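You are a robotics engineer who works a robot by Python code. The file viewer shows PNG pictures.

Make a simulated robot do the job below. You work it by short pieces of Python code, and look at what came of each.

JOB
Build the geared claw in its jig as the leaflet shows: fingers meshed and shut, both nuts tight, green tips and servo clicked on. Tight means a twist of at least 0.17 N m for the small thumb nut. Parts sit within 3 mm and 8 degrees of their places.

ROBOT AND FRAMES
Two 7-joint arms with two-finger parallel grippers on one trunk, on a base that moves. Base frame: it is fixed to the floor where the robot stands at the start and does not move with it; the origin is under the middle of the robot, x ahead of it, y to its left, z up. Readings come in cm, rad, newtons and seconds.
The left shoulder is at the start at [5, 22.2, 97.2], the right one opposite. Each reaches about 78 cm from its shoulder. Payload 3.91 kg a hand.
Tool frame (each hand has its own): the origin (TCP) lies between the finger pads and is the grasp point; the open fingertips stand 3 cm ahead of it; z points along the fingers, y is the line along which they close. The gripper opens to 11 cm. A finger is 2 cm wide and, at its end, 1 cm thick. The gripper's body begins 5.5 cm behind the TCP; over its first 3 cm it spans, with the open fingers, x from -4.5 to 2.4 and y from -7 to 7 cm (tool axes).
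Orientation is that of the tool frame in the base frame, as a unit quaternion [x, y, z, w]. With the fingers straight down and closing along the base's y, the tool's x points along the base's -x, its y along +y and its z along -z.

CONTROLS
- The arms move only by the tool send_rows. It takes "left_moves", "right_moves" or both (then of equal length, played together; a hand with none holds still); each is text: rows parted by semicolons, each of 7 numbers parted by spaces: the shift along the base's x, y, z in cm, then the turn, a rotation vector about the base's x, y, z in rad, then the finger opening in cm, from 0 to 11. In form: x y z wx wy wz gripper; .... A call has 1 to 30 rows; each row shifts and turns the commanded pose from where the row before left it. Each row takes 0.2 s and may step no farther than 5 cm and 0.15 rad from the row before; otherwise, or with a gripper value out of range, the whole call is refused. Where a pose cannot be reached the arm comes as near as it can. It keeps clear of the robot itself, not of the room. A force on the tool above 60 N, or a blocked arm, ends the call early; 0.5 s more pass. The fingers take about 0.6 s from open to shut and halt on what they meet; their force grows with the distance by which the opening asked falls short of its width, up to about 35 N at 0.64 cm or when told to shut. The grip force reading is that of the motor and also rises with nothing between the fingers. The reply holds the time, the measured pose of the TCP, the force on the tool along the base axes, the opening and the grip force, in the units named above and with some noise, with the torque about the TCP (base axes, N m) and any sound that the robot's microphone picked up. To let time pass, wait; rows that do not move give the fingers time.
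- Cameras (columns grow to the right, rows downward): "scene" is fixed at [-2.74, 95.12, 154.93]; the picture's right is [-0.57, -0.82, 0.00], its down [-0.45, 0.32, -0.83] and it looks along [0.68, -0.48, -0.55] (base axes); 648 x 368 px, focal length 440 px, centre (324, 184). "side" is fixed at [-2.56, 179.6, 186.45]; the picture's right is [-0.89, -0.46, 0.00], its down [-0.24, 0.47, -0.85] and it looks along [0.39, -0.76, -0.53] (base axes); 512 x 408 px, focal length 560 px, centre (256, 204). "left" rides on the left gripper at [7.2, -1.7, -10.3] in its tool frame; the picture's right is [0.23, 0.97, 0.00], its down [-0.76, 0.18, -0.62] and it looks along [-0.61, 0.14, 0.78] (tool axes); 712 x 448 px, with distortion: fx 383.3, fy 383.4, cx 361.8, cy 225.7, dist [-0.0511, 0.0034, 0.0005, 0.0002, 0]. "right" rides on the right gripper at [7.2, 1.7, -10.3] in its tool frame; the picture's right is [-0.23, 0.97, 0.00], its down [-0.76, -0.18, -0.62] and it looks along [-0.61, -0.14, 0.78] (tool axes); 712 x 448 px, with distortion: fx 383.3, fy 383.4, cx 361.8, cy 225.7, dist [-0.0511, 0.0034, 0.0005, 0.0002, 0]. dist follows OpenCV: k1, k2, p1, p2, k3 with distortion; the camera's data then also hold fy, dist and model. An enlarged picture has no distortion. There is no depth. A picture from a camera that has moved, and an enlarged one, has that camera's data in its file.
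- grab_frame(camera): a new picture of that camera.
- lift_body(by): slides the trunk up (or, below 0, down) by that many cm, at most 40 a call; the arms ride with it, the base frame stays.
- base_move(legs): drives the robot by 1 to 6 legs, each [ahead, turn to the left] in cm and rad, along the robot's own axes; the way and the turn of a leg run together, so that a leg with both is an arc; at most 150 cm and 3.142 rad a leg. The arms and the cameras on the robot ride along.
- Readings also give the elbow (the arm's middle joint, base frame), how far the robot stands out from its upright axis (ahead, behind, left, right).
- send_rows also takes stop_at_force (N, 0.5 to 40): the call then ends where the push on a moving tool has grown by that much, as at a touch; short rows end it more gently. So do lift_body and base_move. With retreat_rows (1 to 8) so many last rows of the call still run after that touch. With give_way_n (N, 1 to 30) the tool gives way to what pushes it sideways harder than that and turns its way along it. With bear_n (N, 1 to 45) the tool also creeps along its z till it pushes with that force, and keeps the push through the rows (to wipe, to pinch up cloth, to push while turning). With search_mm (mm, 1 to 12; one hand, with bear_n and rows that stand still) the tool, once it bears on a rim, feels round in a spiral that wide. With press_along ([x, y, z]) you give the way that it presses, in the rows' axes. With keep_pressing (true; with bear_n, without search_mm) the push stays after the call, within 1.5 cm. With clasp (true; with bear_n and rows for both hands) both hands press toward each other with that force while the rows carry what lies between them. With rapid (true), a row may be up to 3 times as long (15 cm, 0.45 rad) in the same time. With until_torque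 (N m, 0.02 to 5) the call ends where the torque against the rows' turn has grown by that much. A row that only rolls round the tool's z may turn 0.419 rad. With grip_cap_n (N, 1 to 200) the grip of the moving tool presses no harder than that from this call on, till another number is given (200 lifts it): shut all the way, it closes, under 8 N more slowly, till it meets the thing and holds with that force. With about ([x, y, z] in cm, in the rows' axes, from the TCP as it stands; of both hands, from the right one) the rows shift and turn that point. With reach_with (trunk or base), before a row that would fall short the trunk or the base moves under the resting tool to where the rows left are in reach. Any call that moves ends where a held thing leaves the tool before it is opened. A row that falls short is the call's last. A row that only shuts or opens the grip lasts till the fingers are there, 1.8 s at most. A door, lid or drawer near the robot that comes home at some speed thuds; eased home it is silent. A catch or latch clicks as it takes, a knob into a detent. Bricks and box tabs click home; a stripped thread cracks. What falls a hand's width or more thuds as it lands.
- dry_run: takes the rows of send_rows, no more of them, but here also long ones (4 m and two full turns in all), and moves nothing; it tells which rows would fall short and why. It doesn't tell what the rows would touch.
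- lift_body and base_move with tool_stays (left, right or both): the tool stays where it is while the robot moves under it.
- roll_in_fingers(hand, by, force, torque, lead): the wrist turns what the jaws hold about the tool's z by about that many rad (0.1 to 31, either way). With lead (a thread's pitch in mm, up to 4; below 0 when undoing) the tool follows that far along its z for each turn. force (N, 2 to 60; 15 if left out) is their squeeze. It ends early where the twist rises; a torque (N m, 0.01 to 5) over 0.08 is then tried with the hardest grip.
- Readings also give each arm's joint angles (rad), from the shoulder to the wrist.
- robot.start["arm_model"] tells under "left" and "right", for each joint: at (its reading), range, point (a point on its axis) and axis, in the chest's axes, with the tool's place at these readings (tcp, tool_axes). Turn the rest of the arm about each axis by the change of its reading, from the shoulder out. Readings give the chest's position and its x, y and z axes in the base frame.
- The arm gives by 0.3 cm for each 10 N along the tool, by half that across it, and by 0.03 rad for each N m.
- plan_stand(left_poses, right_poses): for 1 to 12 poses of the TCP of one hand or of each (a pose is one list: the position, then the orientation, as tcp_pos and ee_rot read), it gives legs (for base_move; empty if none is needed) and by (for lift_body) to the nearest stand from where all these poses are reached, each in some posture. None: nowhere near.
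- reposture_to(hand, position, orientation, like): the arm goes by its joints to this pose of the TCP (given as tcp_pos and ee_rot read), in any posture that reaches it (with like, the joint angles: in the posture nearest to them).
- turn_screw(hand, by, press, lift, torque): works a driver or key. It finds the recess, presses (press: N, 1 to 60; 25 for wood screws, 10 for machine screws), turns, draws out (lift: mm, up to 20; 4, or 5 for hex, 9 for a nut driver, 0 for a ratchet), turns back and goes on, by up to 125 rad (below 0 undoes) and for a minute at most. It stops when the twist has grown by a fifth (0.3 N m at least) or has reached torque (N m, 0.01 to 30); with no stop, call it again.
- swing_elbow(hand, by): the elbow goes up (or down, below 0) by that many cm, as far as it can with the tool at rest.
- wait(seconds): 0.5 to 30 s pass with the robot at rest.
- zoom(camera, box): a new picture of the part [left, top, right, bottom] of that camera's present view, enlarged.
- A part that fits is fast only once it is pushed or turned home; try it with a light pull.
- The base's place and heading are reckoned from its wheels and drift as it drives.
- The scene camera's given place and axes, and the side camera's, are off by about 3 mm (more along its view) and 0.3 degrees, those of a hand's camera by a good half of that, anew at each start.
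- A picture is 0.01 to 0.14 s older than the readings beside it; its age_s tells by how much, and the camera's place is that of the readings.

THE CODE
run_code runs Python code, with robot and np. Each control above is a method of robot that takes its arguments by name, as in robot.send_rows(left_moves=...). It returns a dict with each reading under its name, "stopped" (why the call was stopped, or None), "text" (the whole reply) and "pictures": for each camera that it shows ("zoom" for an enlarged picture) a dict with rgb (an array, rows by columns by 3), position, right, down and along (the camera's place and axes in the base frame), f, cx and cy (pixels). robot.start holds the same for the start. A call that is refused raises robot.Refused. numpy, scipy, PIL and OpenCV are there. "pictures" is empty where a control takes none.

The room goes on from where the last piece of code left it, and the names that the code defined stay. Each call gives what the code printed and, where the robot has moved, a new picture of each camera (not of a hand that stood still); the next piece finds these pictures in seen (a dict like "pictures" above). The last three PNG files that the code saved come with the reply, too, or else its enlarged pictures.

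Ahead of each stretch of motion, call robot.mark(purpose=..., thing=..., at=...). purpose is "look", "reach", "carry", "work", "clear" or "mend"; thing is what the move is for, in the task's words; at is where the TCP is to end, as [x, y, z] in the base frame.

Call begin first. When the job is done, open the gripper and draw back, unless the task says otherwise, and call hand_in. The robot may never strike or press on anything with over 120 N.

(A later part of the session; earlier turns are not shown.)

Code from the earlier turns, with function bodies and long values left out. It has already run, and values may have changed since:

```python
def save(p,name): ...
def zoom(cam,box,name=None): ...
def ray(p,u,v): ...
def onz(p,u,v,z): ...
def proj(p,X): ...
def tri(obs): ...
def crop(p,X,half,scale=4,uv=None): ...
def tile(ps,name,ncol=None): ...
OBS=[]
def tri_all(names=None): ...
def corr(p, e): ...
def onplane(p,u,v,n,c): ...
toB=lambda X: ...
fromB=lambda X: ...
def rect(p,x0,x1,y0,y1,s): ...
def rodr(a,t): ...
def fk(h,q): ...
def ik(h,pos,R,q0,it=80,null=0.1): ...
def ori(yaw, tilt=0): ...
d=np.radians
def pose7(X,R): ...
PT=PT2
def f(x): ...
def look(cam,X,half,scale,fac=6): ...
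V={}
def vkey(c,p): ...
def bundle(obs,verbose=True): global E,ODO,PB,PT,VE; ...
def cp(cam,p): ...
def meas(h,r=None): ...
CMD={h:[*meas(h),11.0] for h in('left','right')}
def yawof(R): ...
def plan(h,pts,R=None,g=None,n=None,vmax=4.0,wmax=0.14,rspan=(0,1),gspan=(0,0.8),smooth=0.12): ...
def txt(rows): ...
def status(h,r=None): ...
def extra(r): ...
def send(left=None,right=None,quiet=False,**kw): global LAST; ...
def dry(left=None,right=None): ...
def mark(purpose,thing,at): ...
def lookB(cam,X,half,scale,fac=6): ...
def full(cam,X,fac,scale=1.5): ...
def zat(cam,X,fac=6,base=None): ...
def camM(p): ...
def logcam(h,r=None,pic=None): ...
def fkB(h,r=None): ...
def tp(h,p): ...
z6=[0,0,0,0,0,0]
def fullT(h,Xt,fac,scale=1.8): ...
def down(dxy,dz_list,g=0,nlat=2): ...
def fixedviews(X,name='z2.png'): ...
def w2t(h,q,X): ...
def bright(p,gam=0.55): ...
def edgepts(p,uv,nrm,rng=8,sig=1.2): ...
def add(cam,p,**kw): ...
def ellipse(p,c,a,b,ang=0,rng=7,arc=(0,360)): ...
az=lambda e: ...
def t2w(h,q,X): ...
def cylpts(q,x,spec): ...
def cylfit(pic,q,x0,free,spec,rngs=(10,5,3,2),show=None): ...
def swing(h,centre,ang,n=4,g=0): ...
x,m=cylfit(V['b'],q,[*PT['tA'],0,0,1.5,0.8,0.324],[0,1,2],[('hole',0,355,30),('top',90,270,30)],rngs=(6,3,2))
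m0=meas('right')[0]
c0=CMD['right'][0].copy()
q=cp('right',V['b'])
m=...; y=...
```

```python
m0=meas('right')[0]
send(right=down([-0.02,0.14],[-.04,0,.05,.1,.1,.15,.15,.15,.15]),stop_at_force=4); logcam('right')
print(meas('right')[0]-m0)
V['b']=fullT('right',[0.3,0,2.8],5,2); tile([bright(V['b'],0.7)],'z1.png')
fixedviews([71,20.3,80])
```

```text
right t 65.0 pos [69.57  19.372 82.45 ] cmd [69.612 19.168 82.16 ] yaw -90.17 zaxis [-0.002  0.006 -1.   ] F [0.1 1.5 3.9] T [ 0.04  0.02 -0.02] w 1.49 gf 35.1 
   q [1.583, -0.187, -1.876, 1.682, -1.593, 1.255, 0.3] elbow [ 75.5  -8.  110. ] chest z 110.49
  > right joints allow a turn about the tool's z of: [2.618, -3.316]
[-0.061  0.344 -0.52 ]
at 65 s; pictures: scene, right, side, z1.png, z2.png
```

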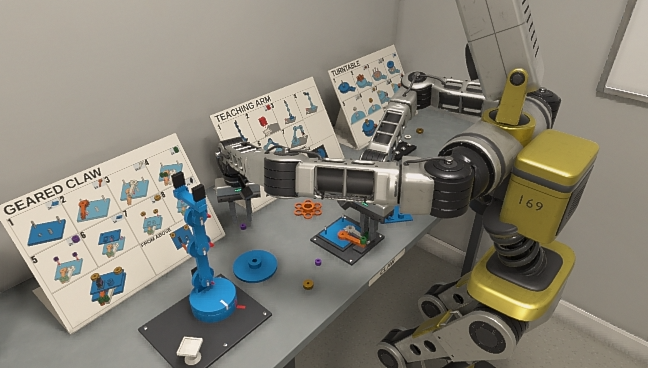

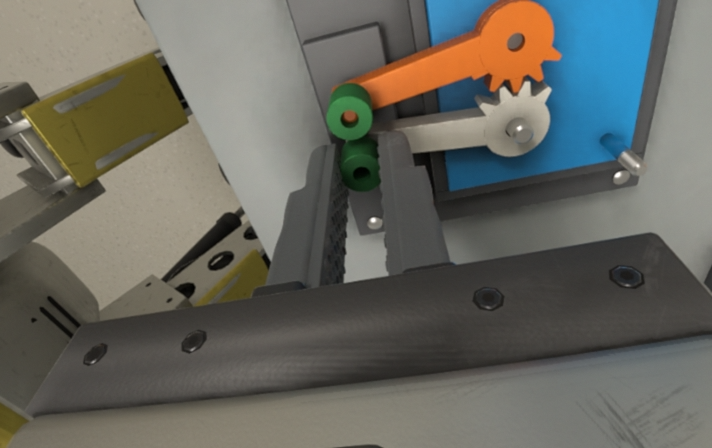

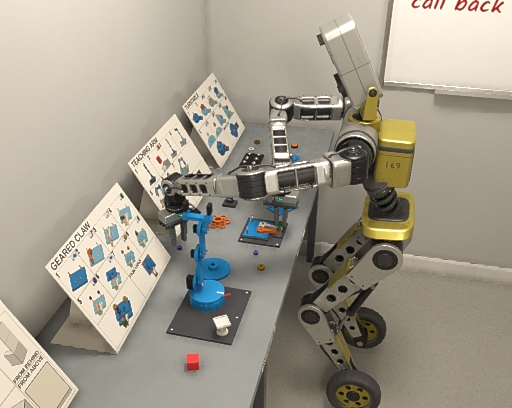

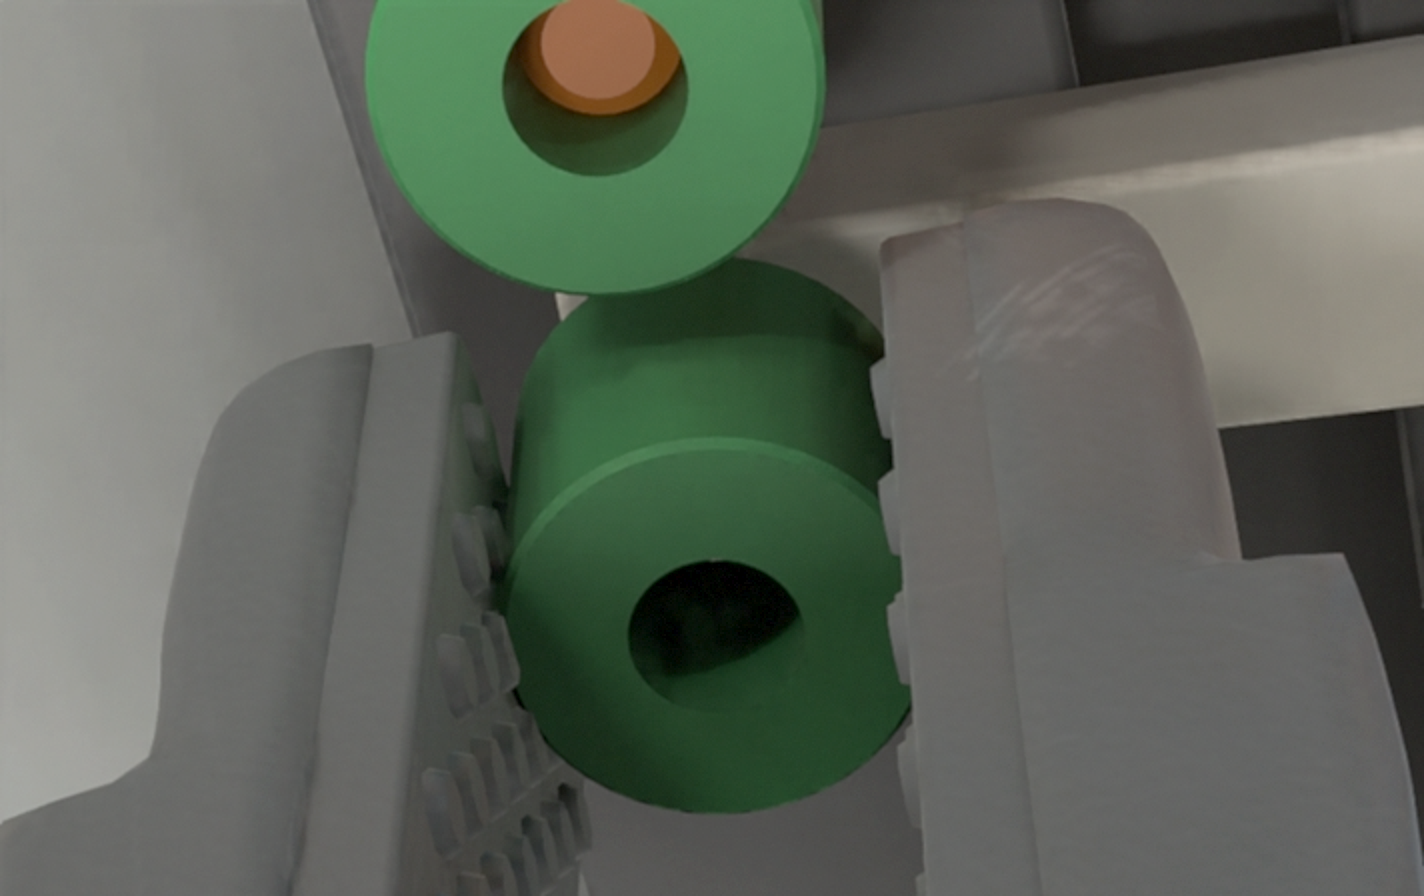

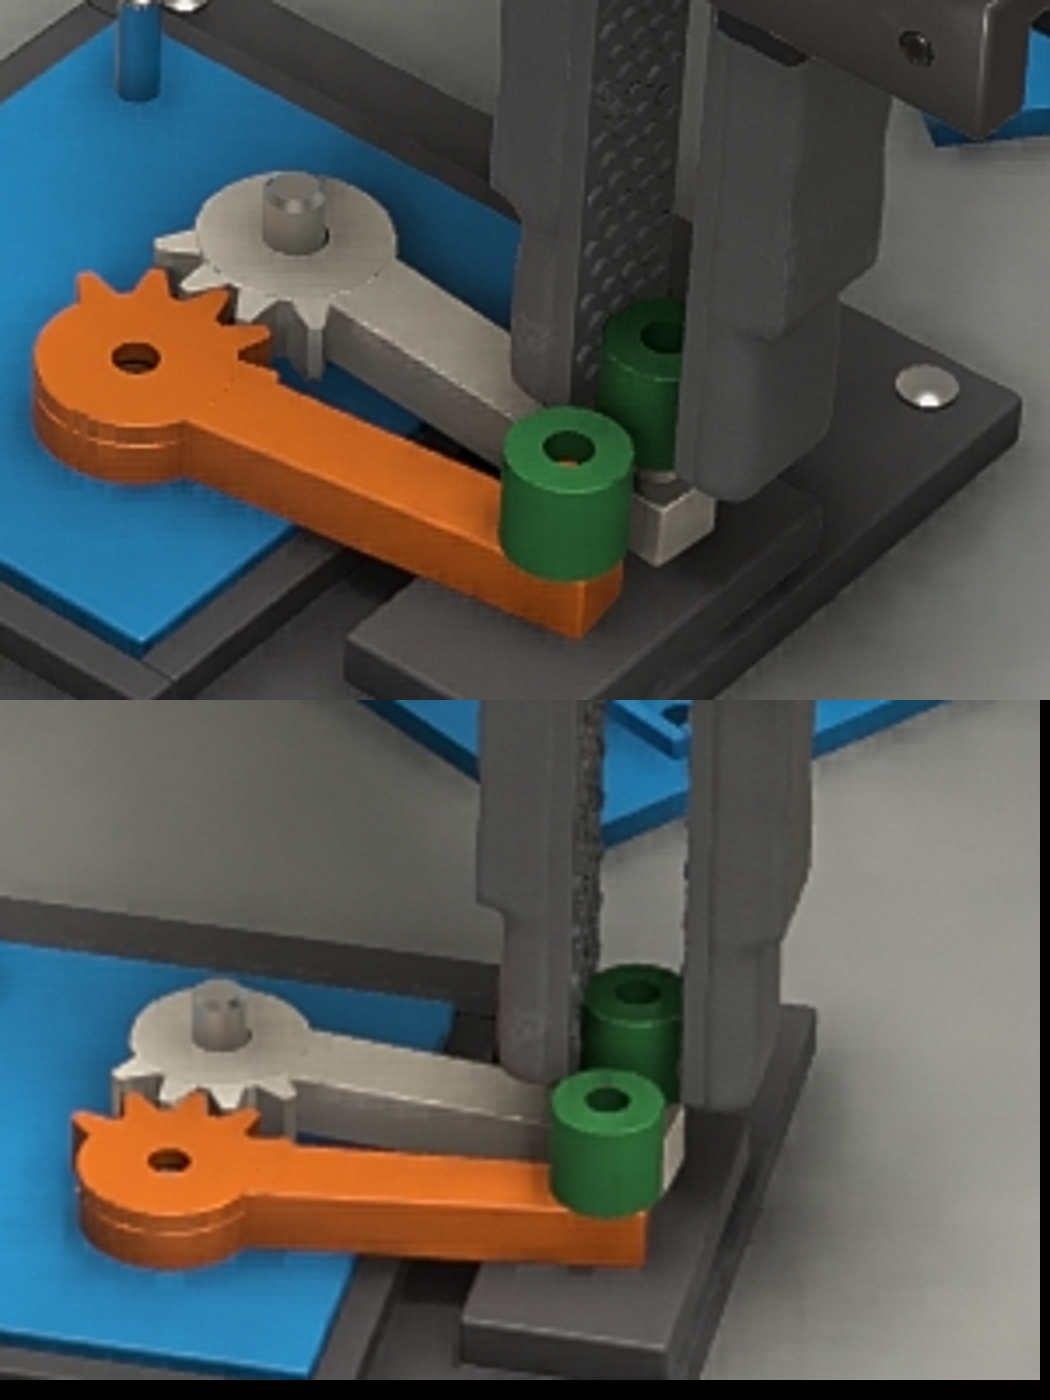

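```python
m0=meas('right')[0]
mark('work','green tip',m0+[0,0,-.58])
send(right=down([0,0.03],[.15]*7+[.1]*3),stop_at_force=13); logcam('right')
print(meas('right')[0]-m0)
V['a']=fullT('right',[0.8,2.0,2.5],1.8); tile([bright(V['a'],0.75)],'z1.png')
fixedviews([71,20.3,80])
```

```text
right t 67.2 pos [69.614 19.341 81.86 ] cmd [69.614 19.341 81.86 ] yaw -90.10 zaxis [ 0.002  0.001 -1.   ] F [ 0.6 -0.6  1.4] T [-0.02  0.04  0.  ] w 1.49 gf 34.9 
   q [1.574, -0.197, -1.888, 1.67, -1.602, 1.253, 0.3] elbow [ 75.5  -7.3 109.8] chest z 110.47
  > right joints allow a turn about the tool's z of: [2.618, -3.142]
  > heard: snap
  > stopped in row 9 (right hand): the force on the tool changed by as much as was asked; the commanded pose now lies on the row's line, as far along as the tool got
  STOPPED: stopped in row 9 (right hand): the force on the tool changed by as much as was asked; the commanded pose now lies on the row's line, as far along as the tool got
[ 0.044 -0.031 -0.59 ]
at 67 s; pictures: scene, right, side, z1.png, z2.png
```

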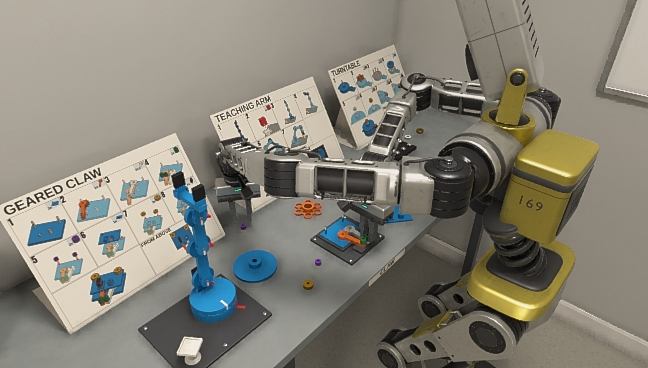

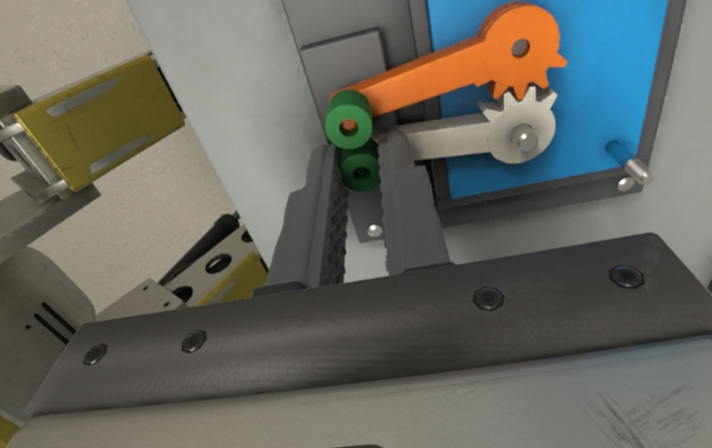

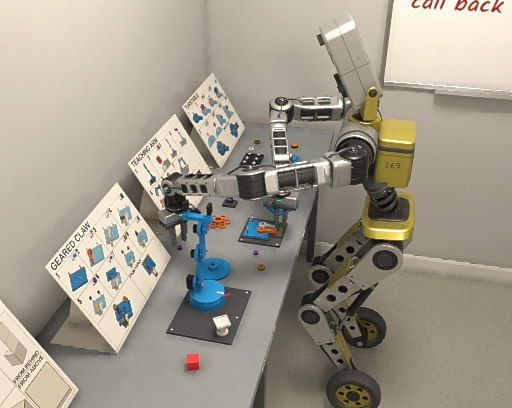

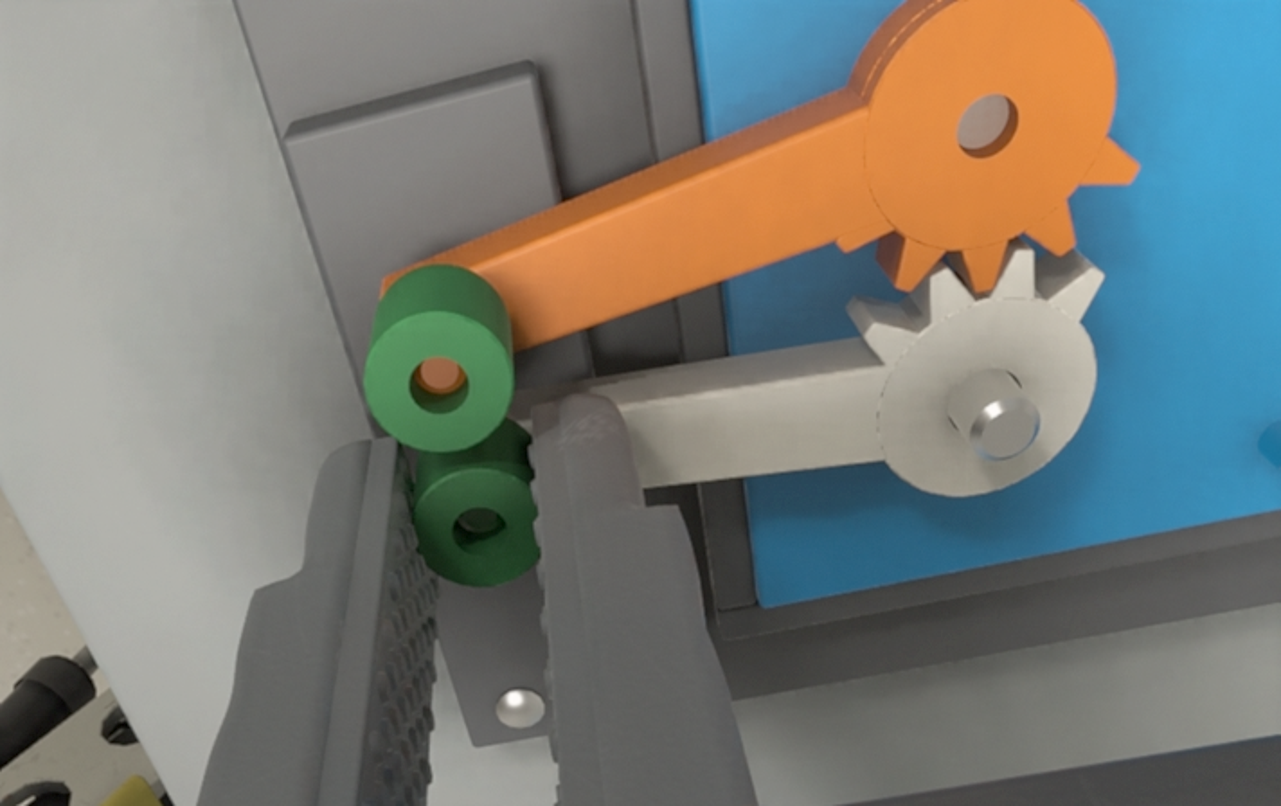

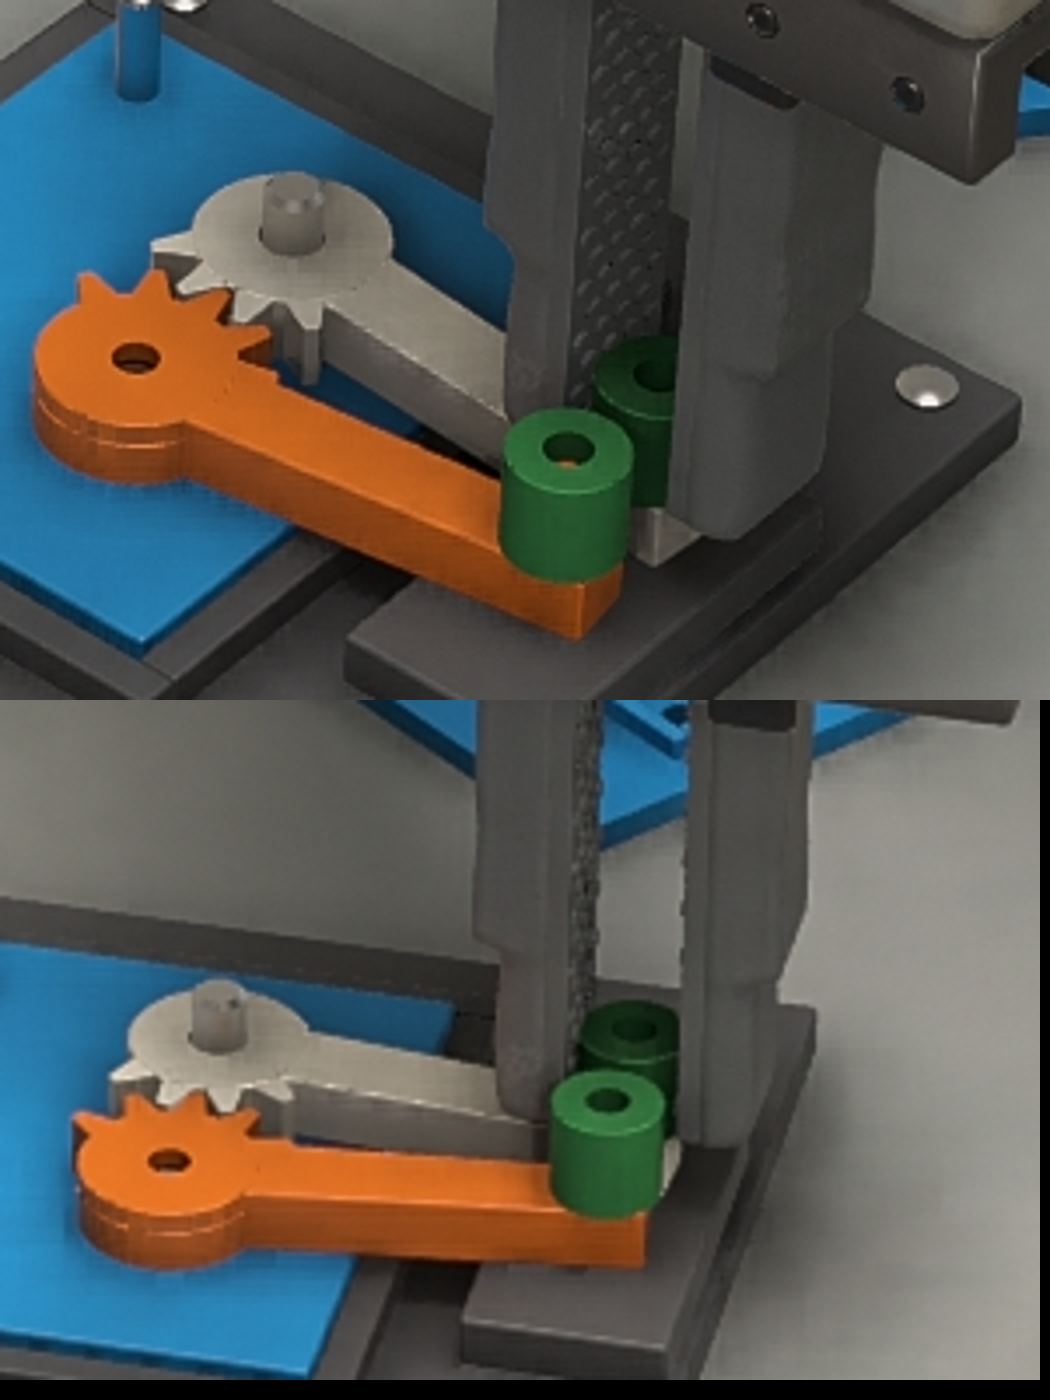

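```python
add('right',V['a'],h5=(987.5,126),longTop=(1008,429),bpFR=(761,607),blkFL=(286,140),blkBL=(535,71),rivFR=(520.5,708),tA=(439.5,384.5),tB3=(480,531))
add('scene',V['s1'],tB3=(659,374)); add('side',V['d1'],tB3=(634.5,1029-700))
bundle(OBS,False)
for n in ['tA','tB3','h5','longTop','shortTop','studLtop','studRtop','blkFL','blkFR']: print(n,PB[n])
sv_=PB['studLtop']-PB['studRtop']; JY=np.arctan2(-sv_[0],sv_[1]); mid=(PB['longTop'][1]+PB['shortTop'][1])/2-6.15*JY; print(JY,mid)
```

```text
tA [69.557 21.337 79.928]
tB3 [69.557 19.453 79.899]
h5 [75.722 22.2   78.434]
longTop [75.763 19.002 79.251]
shortTop [75.751 22.211 78.011]
studLtop [79.932 24.248 80.154]
studRtop [79.977 17.027 80.153]
blkFL [68.198 23.527 77.303]
blkFR [68.194 17.6   77.355]
0.006154756669623669 20.56840369211985
at 67 s; pictures: none, as the robot has not moved
```

```python
centre=CMD['right'][0]+(PB['longTop']-PB['tB3'])
rows=swing('right',centre,-0.28/6.2,3); rows[0,2]=0.03; print(rows.sum(0))
mark('work','white geared finger',CMD['right'][0]+rows[:,:3].sum(0))
send(right=rows); logcam('right')
V['a']=fullT('right',[0.8,2.0,2.5],1.8); tile([bright(V['a'],0.75)],'z1.png')
fixedviews([71,20.3,80])
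V['sp']=fullT('left',[0,0,4.9],4.5,1.5); tile([bright(V['sp'],0.7)],'z3.png')
```

```text
[ 0.027  0.28   0.03   0.     0.    -0.045  0.   ]
right t 68.1 pos [69.64  19.746 81.85 ] cmd [69.641 19.621 81.89 ] yaw -92.94 zaxis [ 0.  0. -1.] F [-0.1 -0.1 -0.9] T [0.   0.   0.01] w 1.49 gf 35.0 
   q [1.571, -0.208, -1.885, 1.653, -1.599, 1.258, 0.342] elbow [ 75.6  -7.  109.8] chest z 110.48
  > right joints allow a turn about the tool's z of: [2.618, -3.316]
at 68 s; pictures: scene, right, side, z1.png, z2.png, z3.png
```

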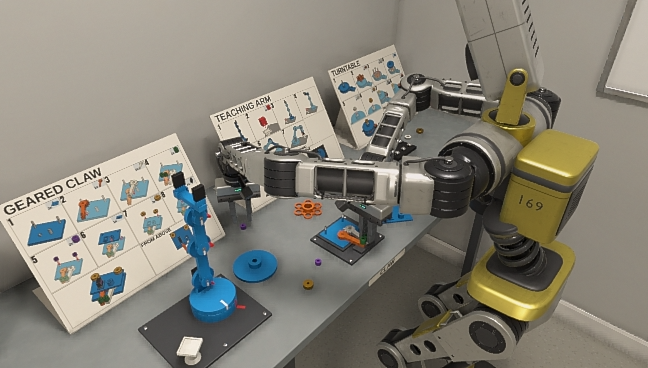

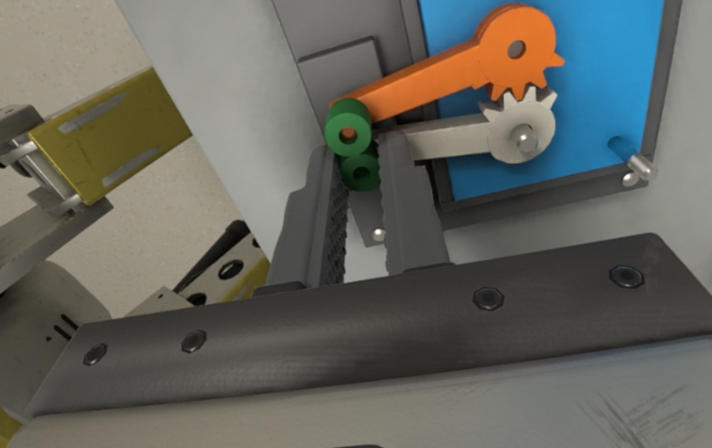

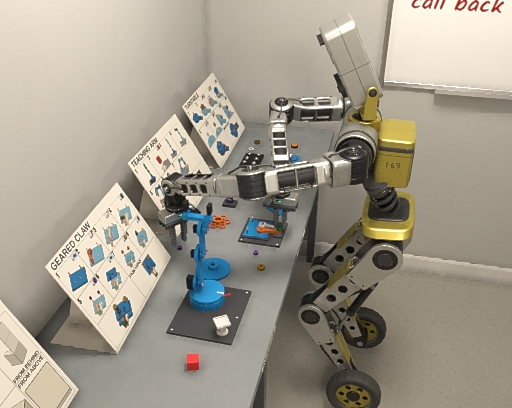

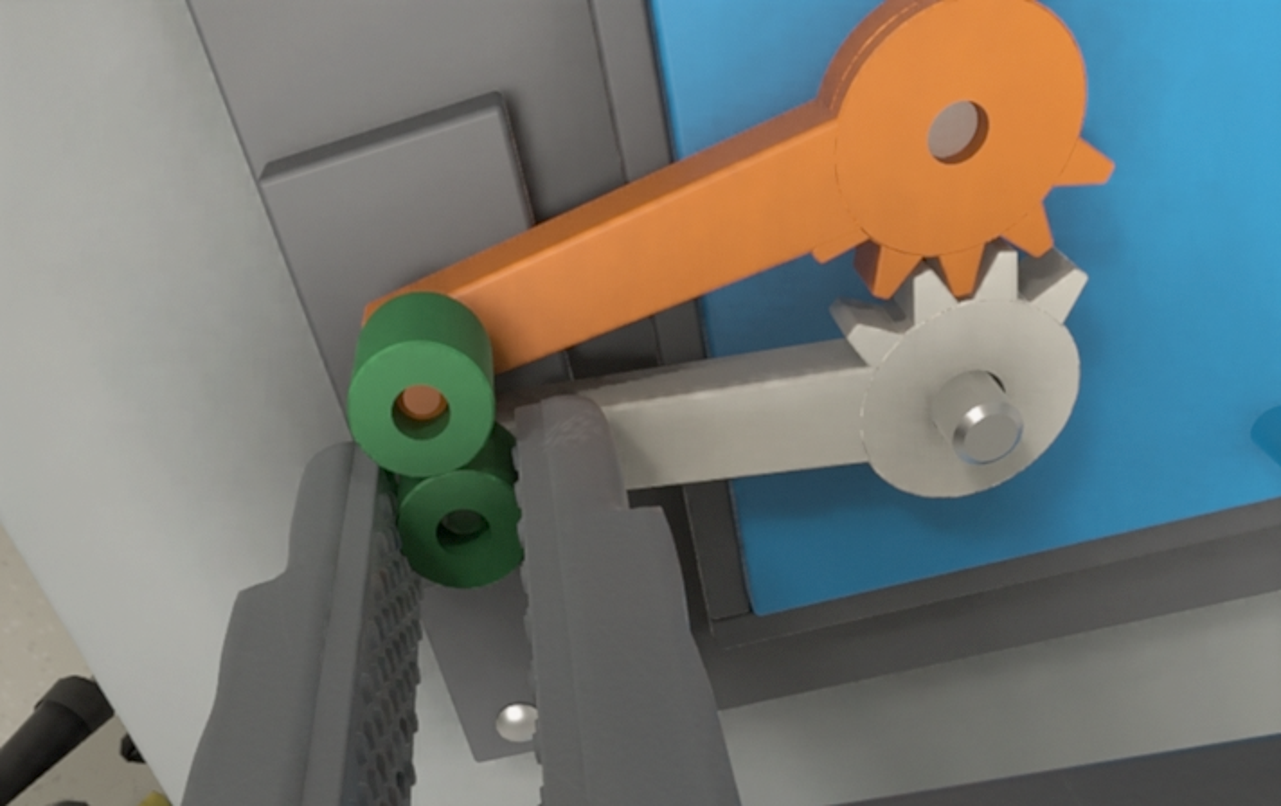

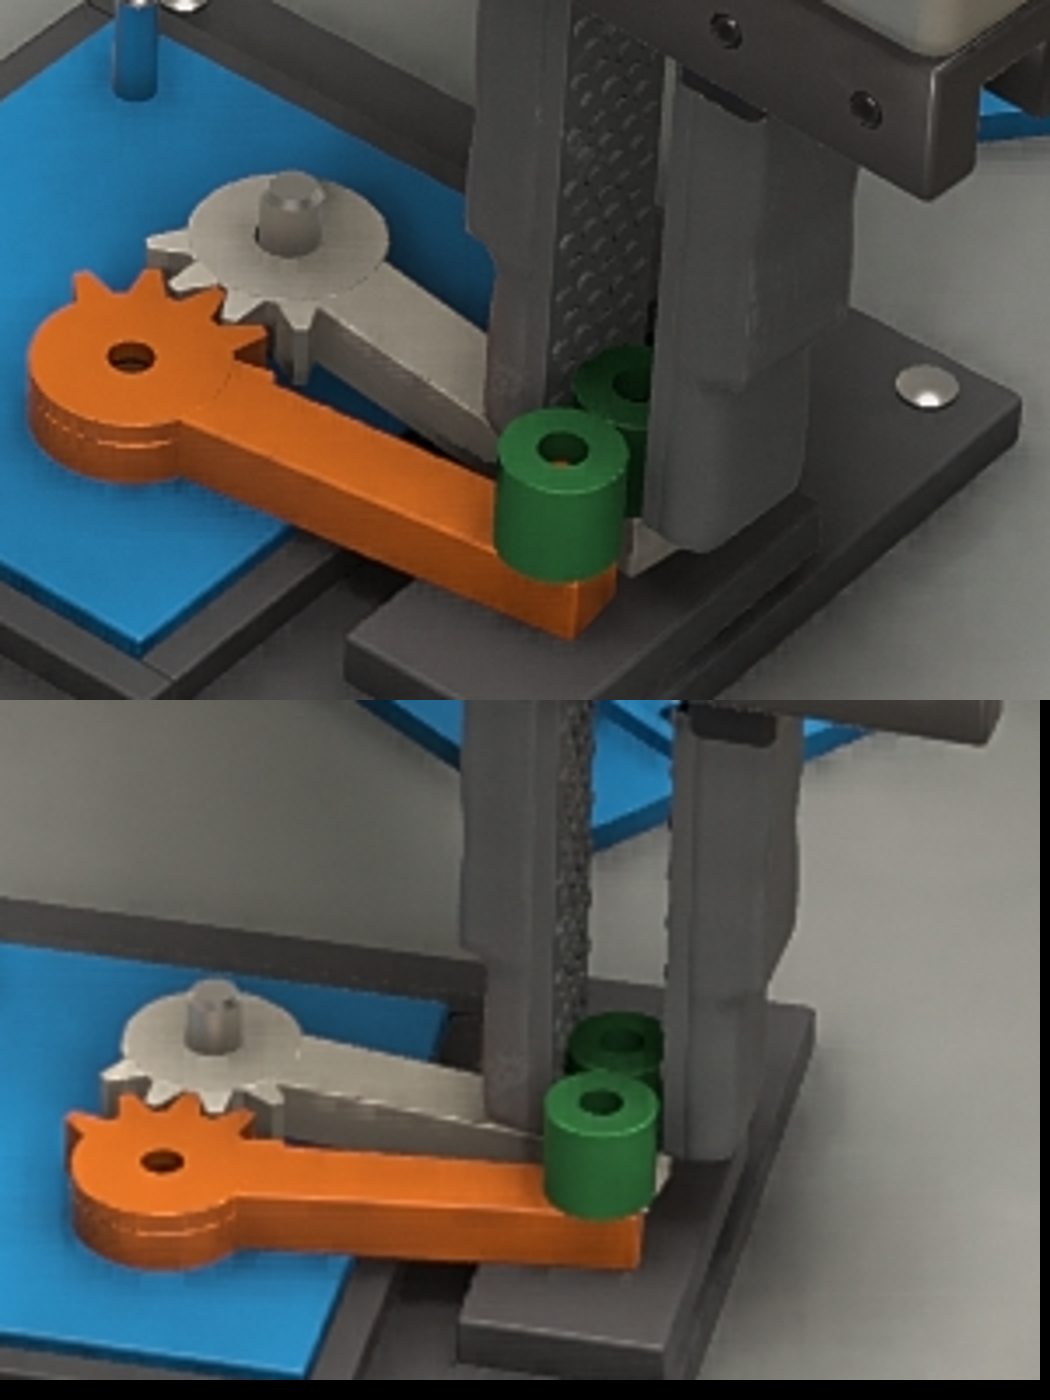

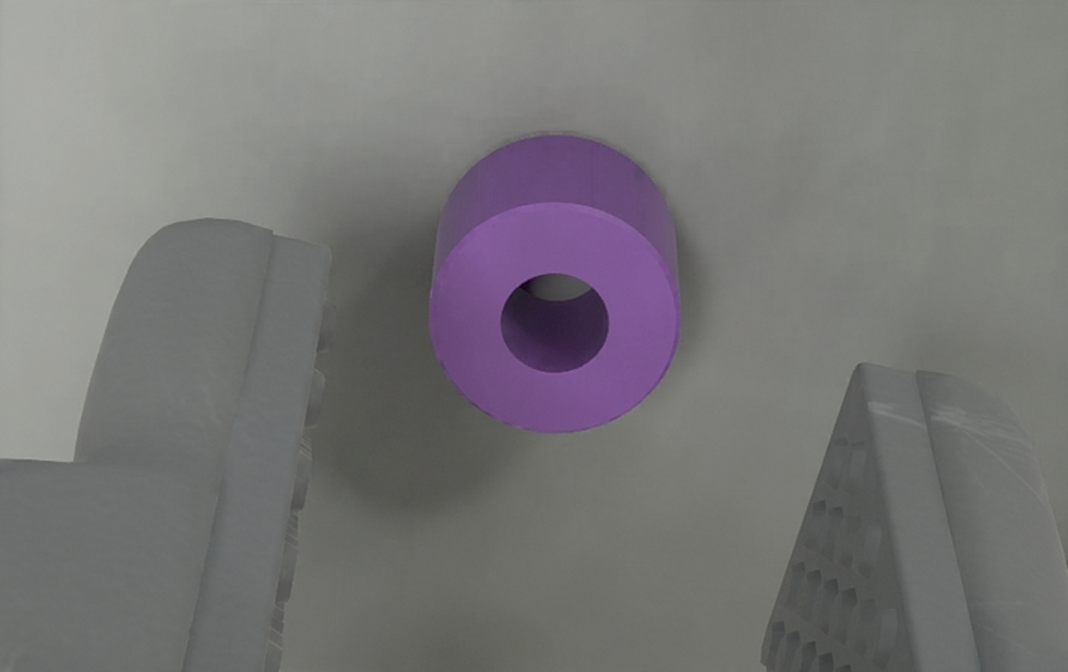

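```python
def tw(h,p):
    """the picture with the camera in a frame at the TCP whose axes are the bench's"""
    t=tp(h,p); R=meas(h)[1]; q=dict(t)
    for k in('position','right','down','along'): q[k]=R@t[k]
    return q
q=tw('left',V['sp']); c=onz(q,555,323,-4.9)
specS=[('hole',0,355,36),('top',95,265,30),('bot',-75,75,30)]
x,m=cylfit(V['sp'],q,[*c,0,0,1.1,0.8,0.345],[0,1,2,5,7],specS); print(x,m)
pR=CMD['right'][0].copy()
mark('clear','green tip',pR+[0,0,3])
send(right=[z6+[2.4]],quiet=True)
for n in ['cvBoss','cvHL','cvHR']: print(n,PB[n])
v=PB['cvHL']-PB['cvHR']; CY=np.arctan2(-v[0],v[1]); print(np.degrees(CY))
cb=PB['cvBoss'].copy(); cb[2]=79.85
s2=CMD['left'][0]+[x[0],x[1],-2.68]
n=10
rr=plan('right',[pR+[0,0,3.2],cb+[0,2,5],cb+[0,0,2.4]],ori(CY+d(-17)),3.2,n=n,rspan=(0.15,0.9),smooth=0.08)
ll=plan('left',[s2],g=2.0,n=n)
mark('reach','purple spacer',s2)
send(left=ll,right=rr,quiet=True)
send(left=[z6+[0]]); status('right')
V['sp']=fullT('left',[0.3,0,2.4],4.5,1.5); tile([bright(V['sp'],0.7)],'z3.png')
fixedviews([75,20.5,79.5])
```

```text
[-0.055 -0.044 -4.561  0.     0.     1.101  0.8    0.344] 0.24099012315331023
cvBoss [69.671  3.122 77.702]
cvHL [76.194  4.603 76.292]
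cvHR [71.726 -1.054 76.297]
-38.305774623028334
left t 71.8 pos [99.676 36.408 79.02 ] cmd [99.738 36.428 79.27 ] yaw -35.39 zaxis [-0.002 -0.005 -1.   ] F [-0.2 -0.1 -0.1] T [-0.02 -0.01  0.01] w 1.48 gf 35.1 
   q [1.471, 0.55, -1.878, 0.883, 1.745, -1.239, -0.298] elbow [ 73.3  43.5 107.1] chest z 110.48
  > left_mean force: [-0.46, 0.3, 0.08]
  > right_mean force: [-0.14, -0.25, 0.05]
  > left joints allow a turn about the tool's z of: [2.618, -3.316]
right t 71.8 pos [69.801  3.017 82.12 ] cmd [69.671  3.122 82.25 ] yaw -55.69 zaxis [ 0.  0. -1.] F [0.4 0.1 0.2] T [ 0.01 -0.02  0.  ] w 3.08 gf 0.1 
   q [1.646, 0.337, -1.99, 2.182, -1.745, 1.208, -0.312] elbow [ 75.6 -23.3 111.7] chest z 110.48
at 72 s; pictures: scene, right, left, side, z3.png, z2.png
```

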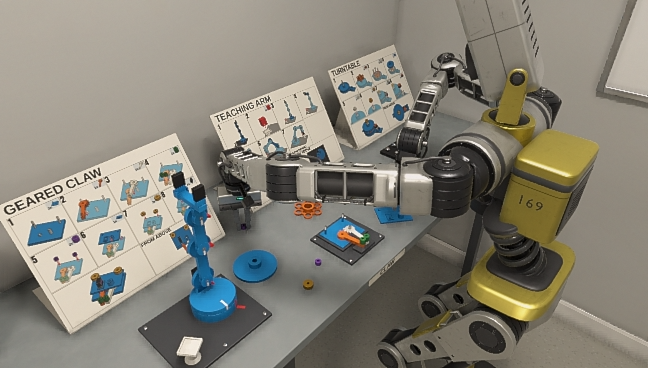

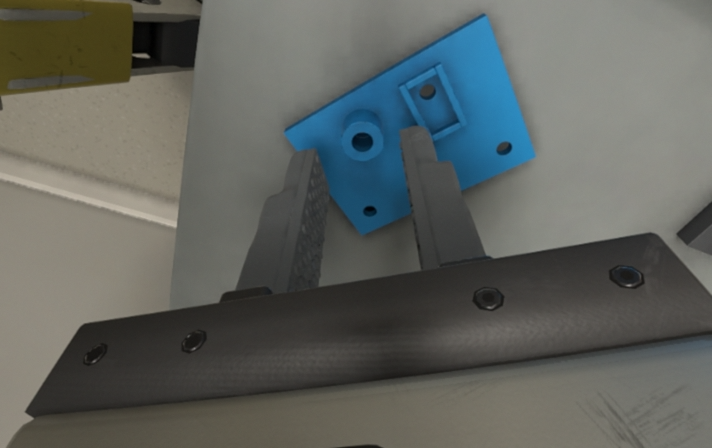

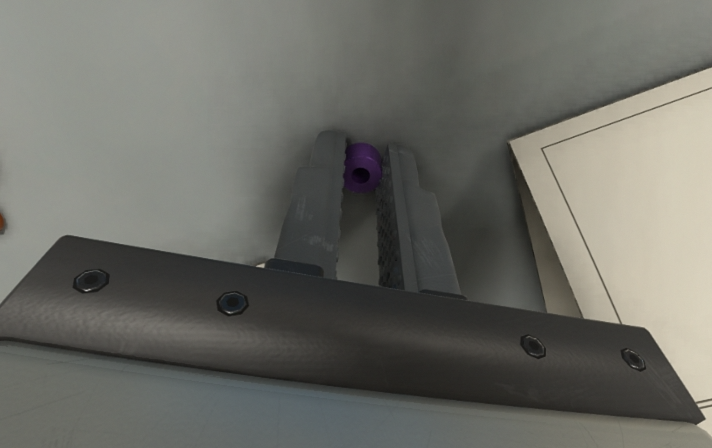

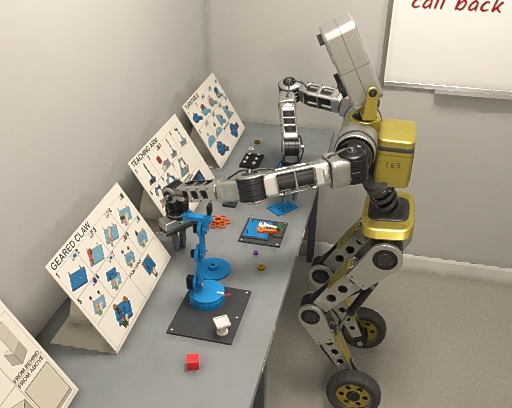

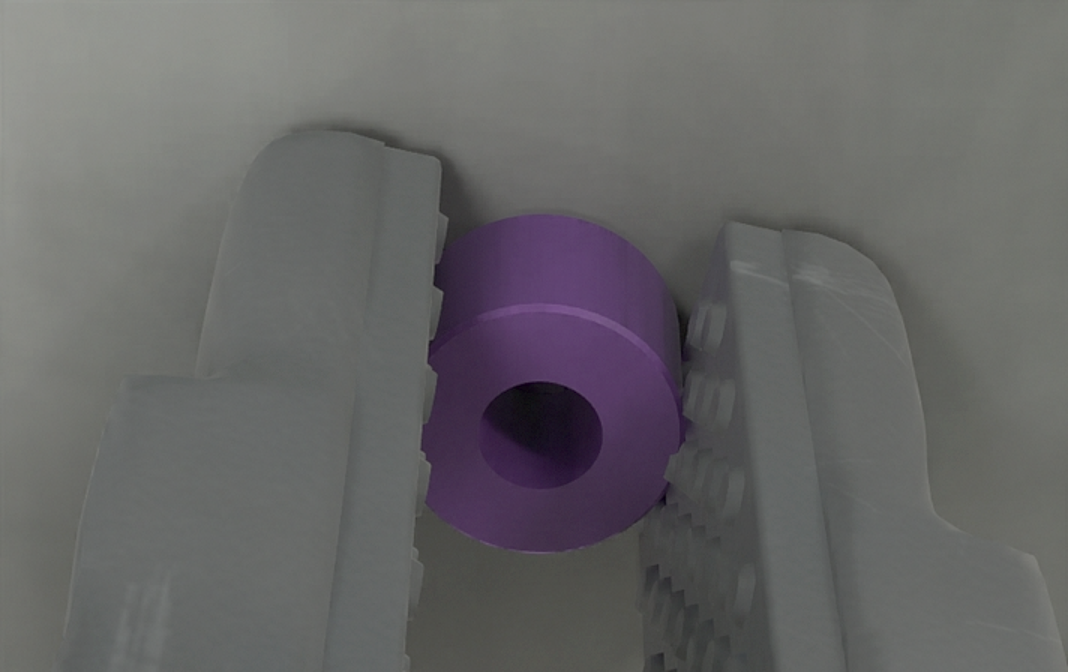

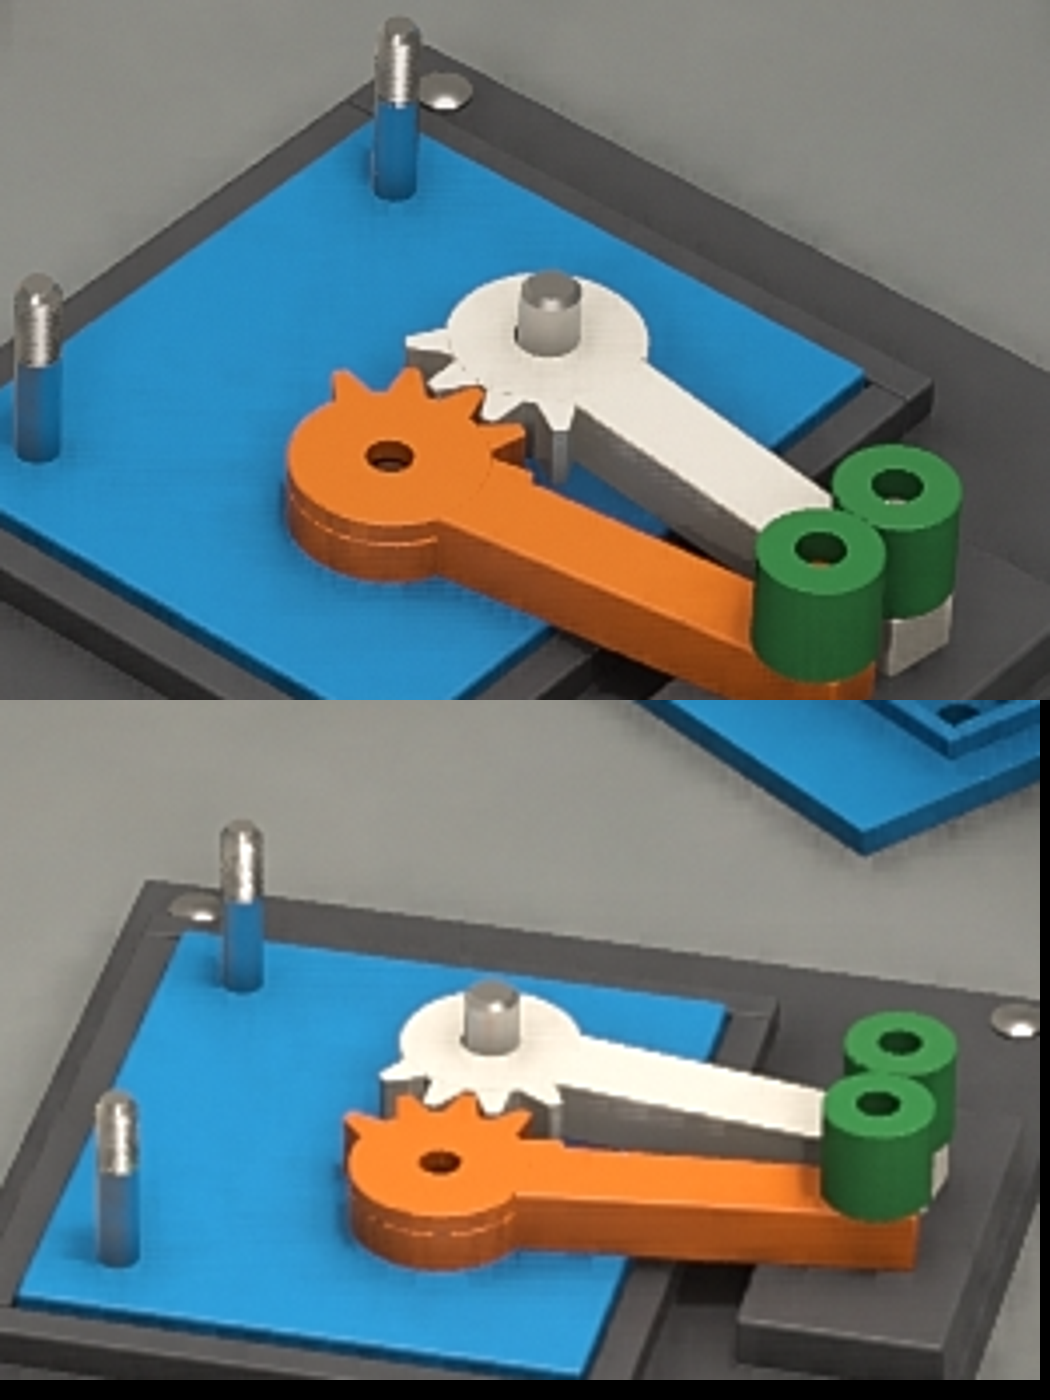

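```python
def tri2(a,b,off=700): return toB(tri([(cp('scene',V['s1']),*a),(cp('side',V['d1']),b[0],b[1]-off)])[0])
J={}
for n,a,b in [('tA',(821,548.5),(878.5,1104)),('tB',(898,484.5),(900,1042)),('h',(390,456),(439.5,1161.5)),('long',(551,286),(492,993)),('sL',(38.5,283),(117,1098)),('sR',(400,26),(241.5,826))]:
    J[n]=tri2(a,b); print(n,J[n])
specH=[('hole',-110,110,26),('top',135,225,20),('bot',-40,40,20)]
q=tw('left',V['sp']); c=onz(q,541.5,435,-1.9)
x,m=cylfit(V['sp'],q,[*c,0,0,1.1,0.8,0.344],[0,1,2],specH); spT=meas('left')[1].T@x[:3]; print(spT,m)
Rp=ori(d(-70)); hov=np.array([80.03,17.08,84.0])-Rp@[spT[0],spT[1],0]
pL=CMD['left'][0].copy()
mark('carry','purple spacer',hov-[0,0,3.2])
send(left=plan('left',[pL+[-0.5,-0.5,4.5],hov+[1,1,3.2],hov+[0,0,1.8],hov],Rp,vmax=3.5,rspan=(0.1,0.8),smooth=0.05))
V['a']=fullT('left',[0.3,0,4.0],3.8,1.8); tile([bright(V['a'],0.7)],'z1.png')
fixedviews([79.5,18,80])
```

```text
tA [69.59  21.411 79.896]
tB [69.623 19.808 79.895]
h [75.743 22.237 78.415]
long [75.765 19.012 79.21 ]
sL [79.932 24.256 80.147]
sR [79.987 17.018 80.121]
[-0.008 -0.017  1.885] 0.2550574805941176
left t 74.9 pos [80.028 17.181 83.67 ] cmd [80.043 17.093 84.   ] yaw -70.21 zaxis [-0.005 -0.003 -1.   ] F [ 0.2 -0.4 -0.8] T [-0.   -0.02  0.01] w 1.48 gf 35.1 
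   q [1.653, 0.562, -1.927, 1.95, 1.522, -1.251, 0.161] elbow [ 73.1  43.6 111.7] chest z 110.31
  > left joints allow a turn about the tool's z of: [3.142, -2.793]
at 75 s; pictures: scene, left, side, z1.png, z2.png
```

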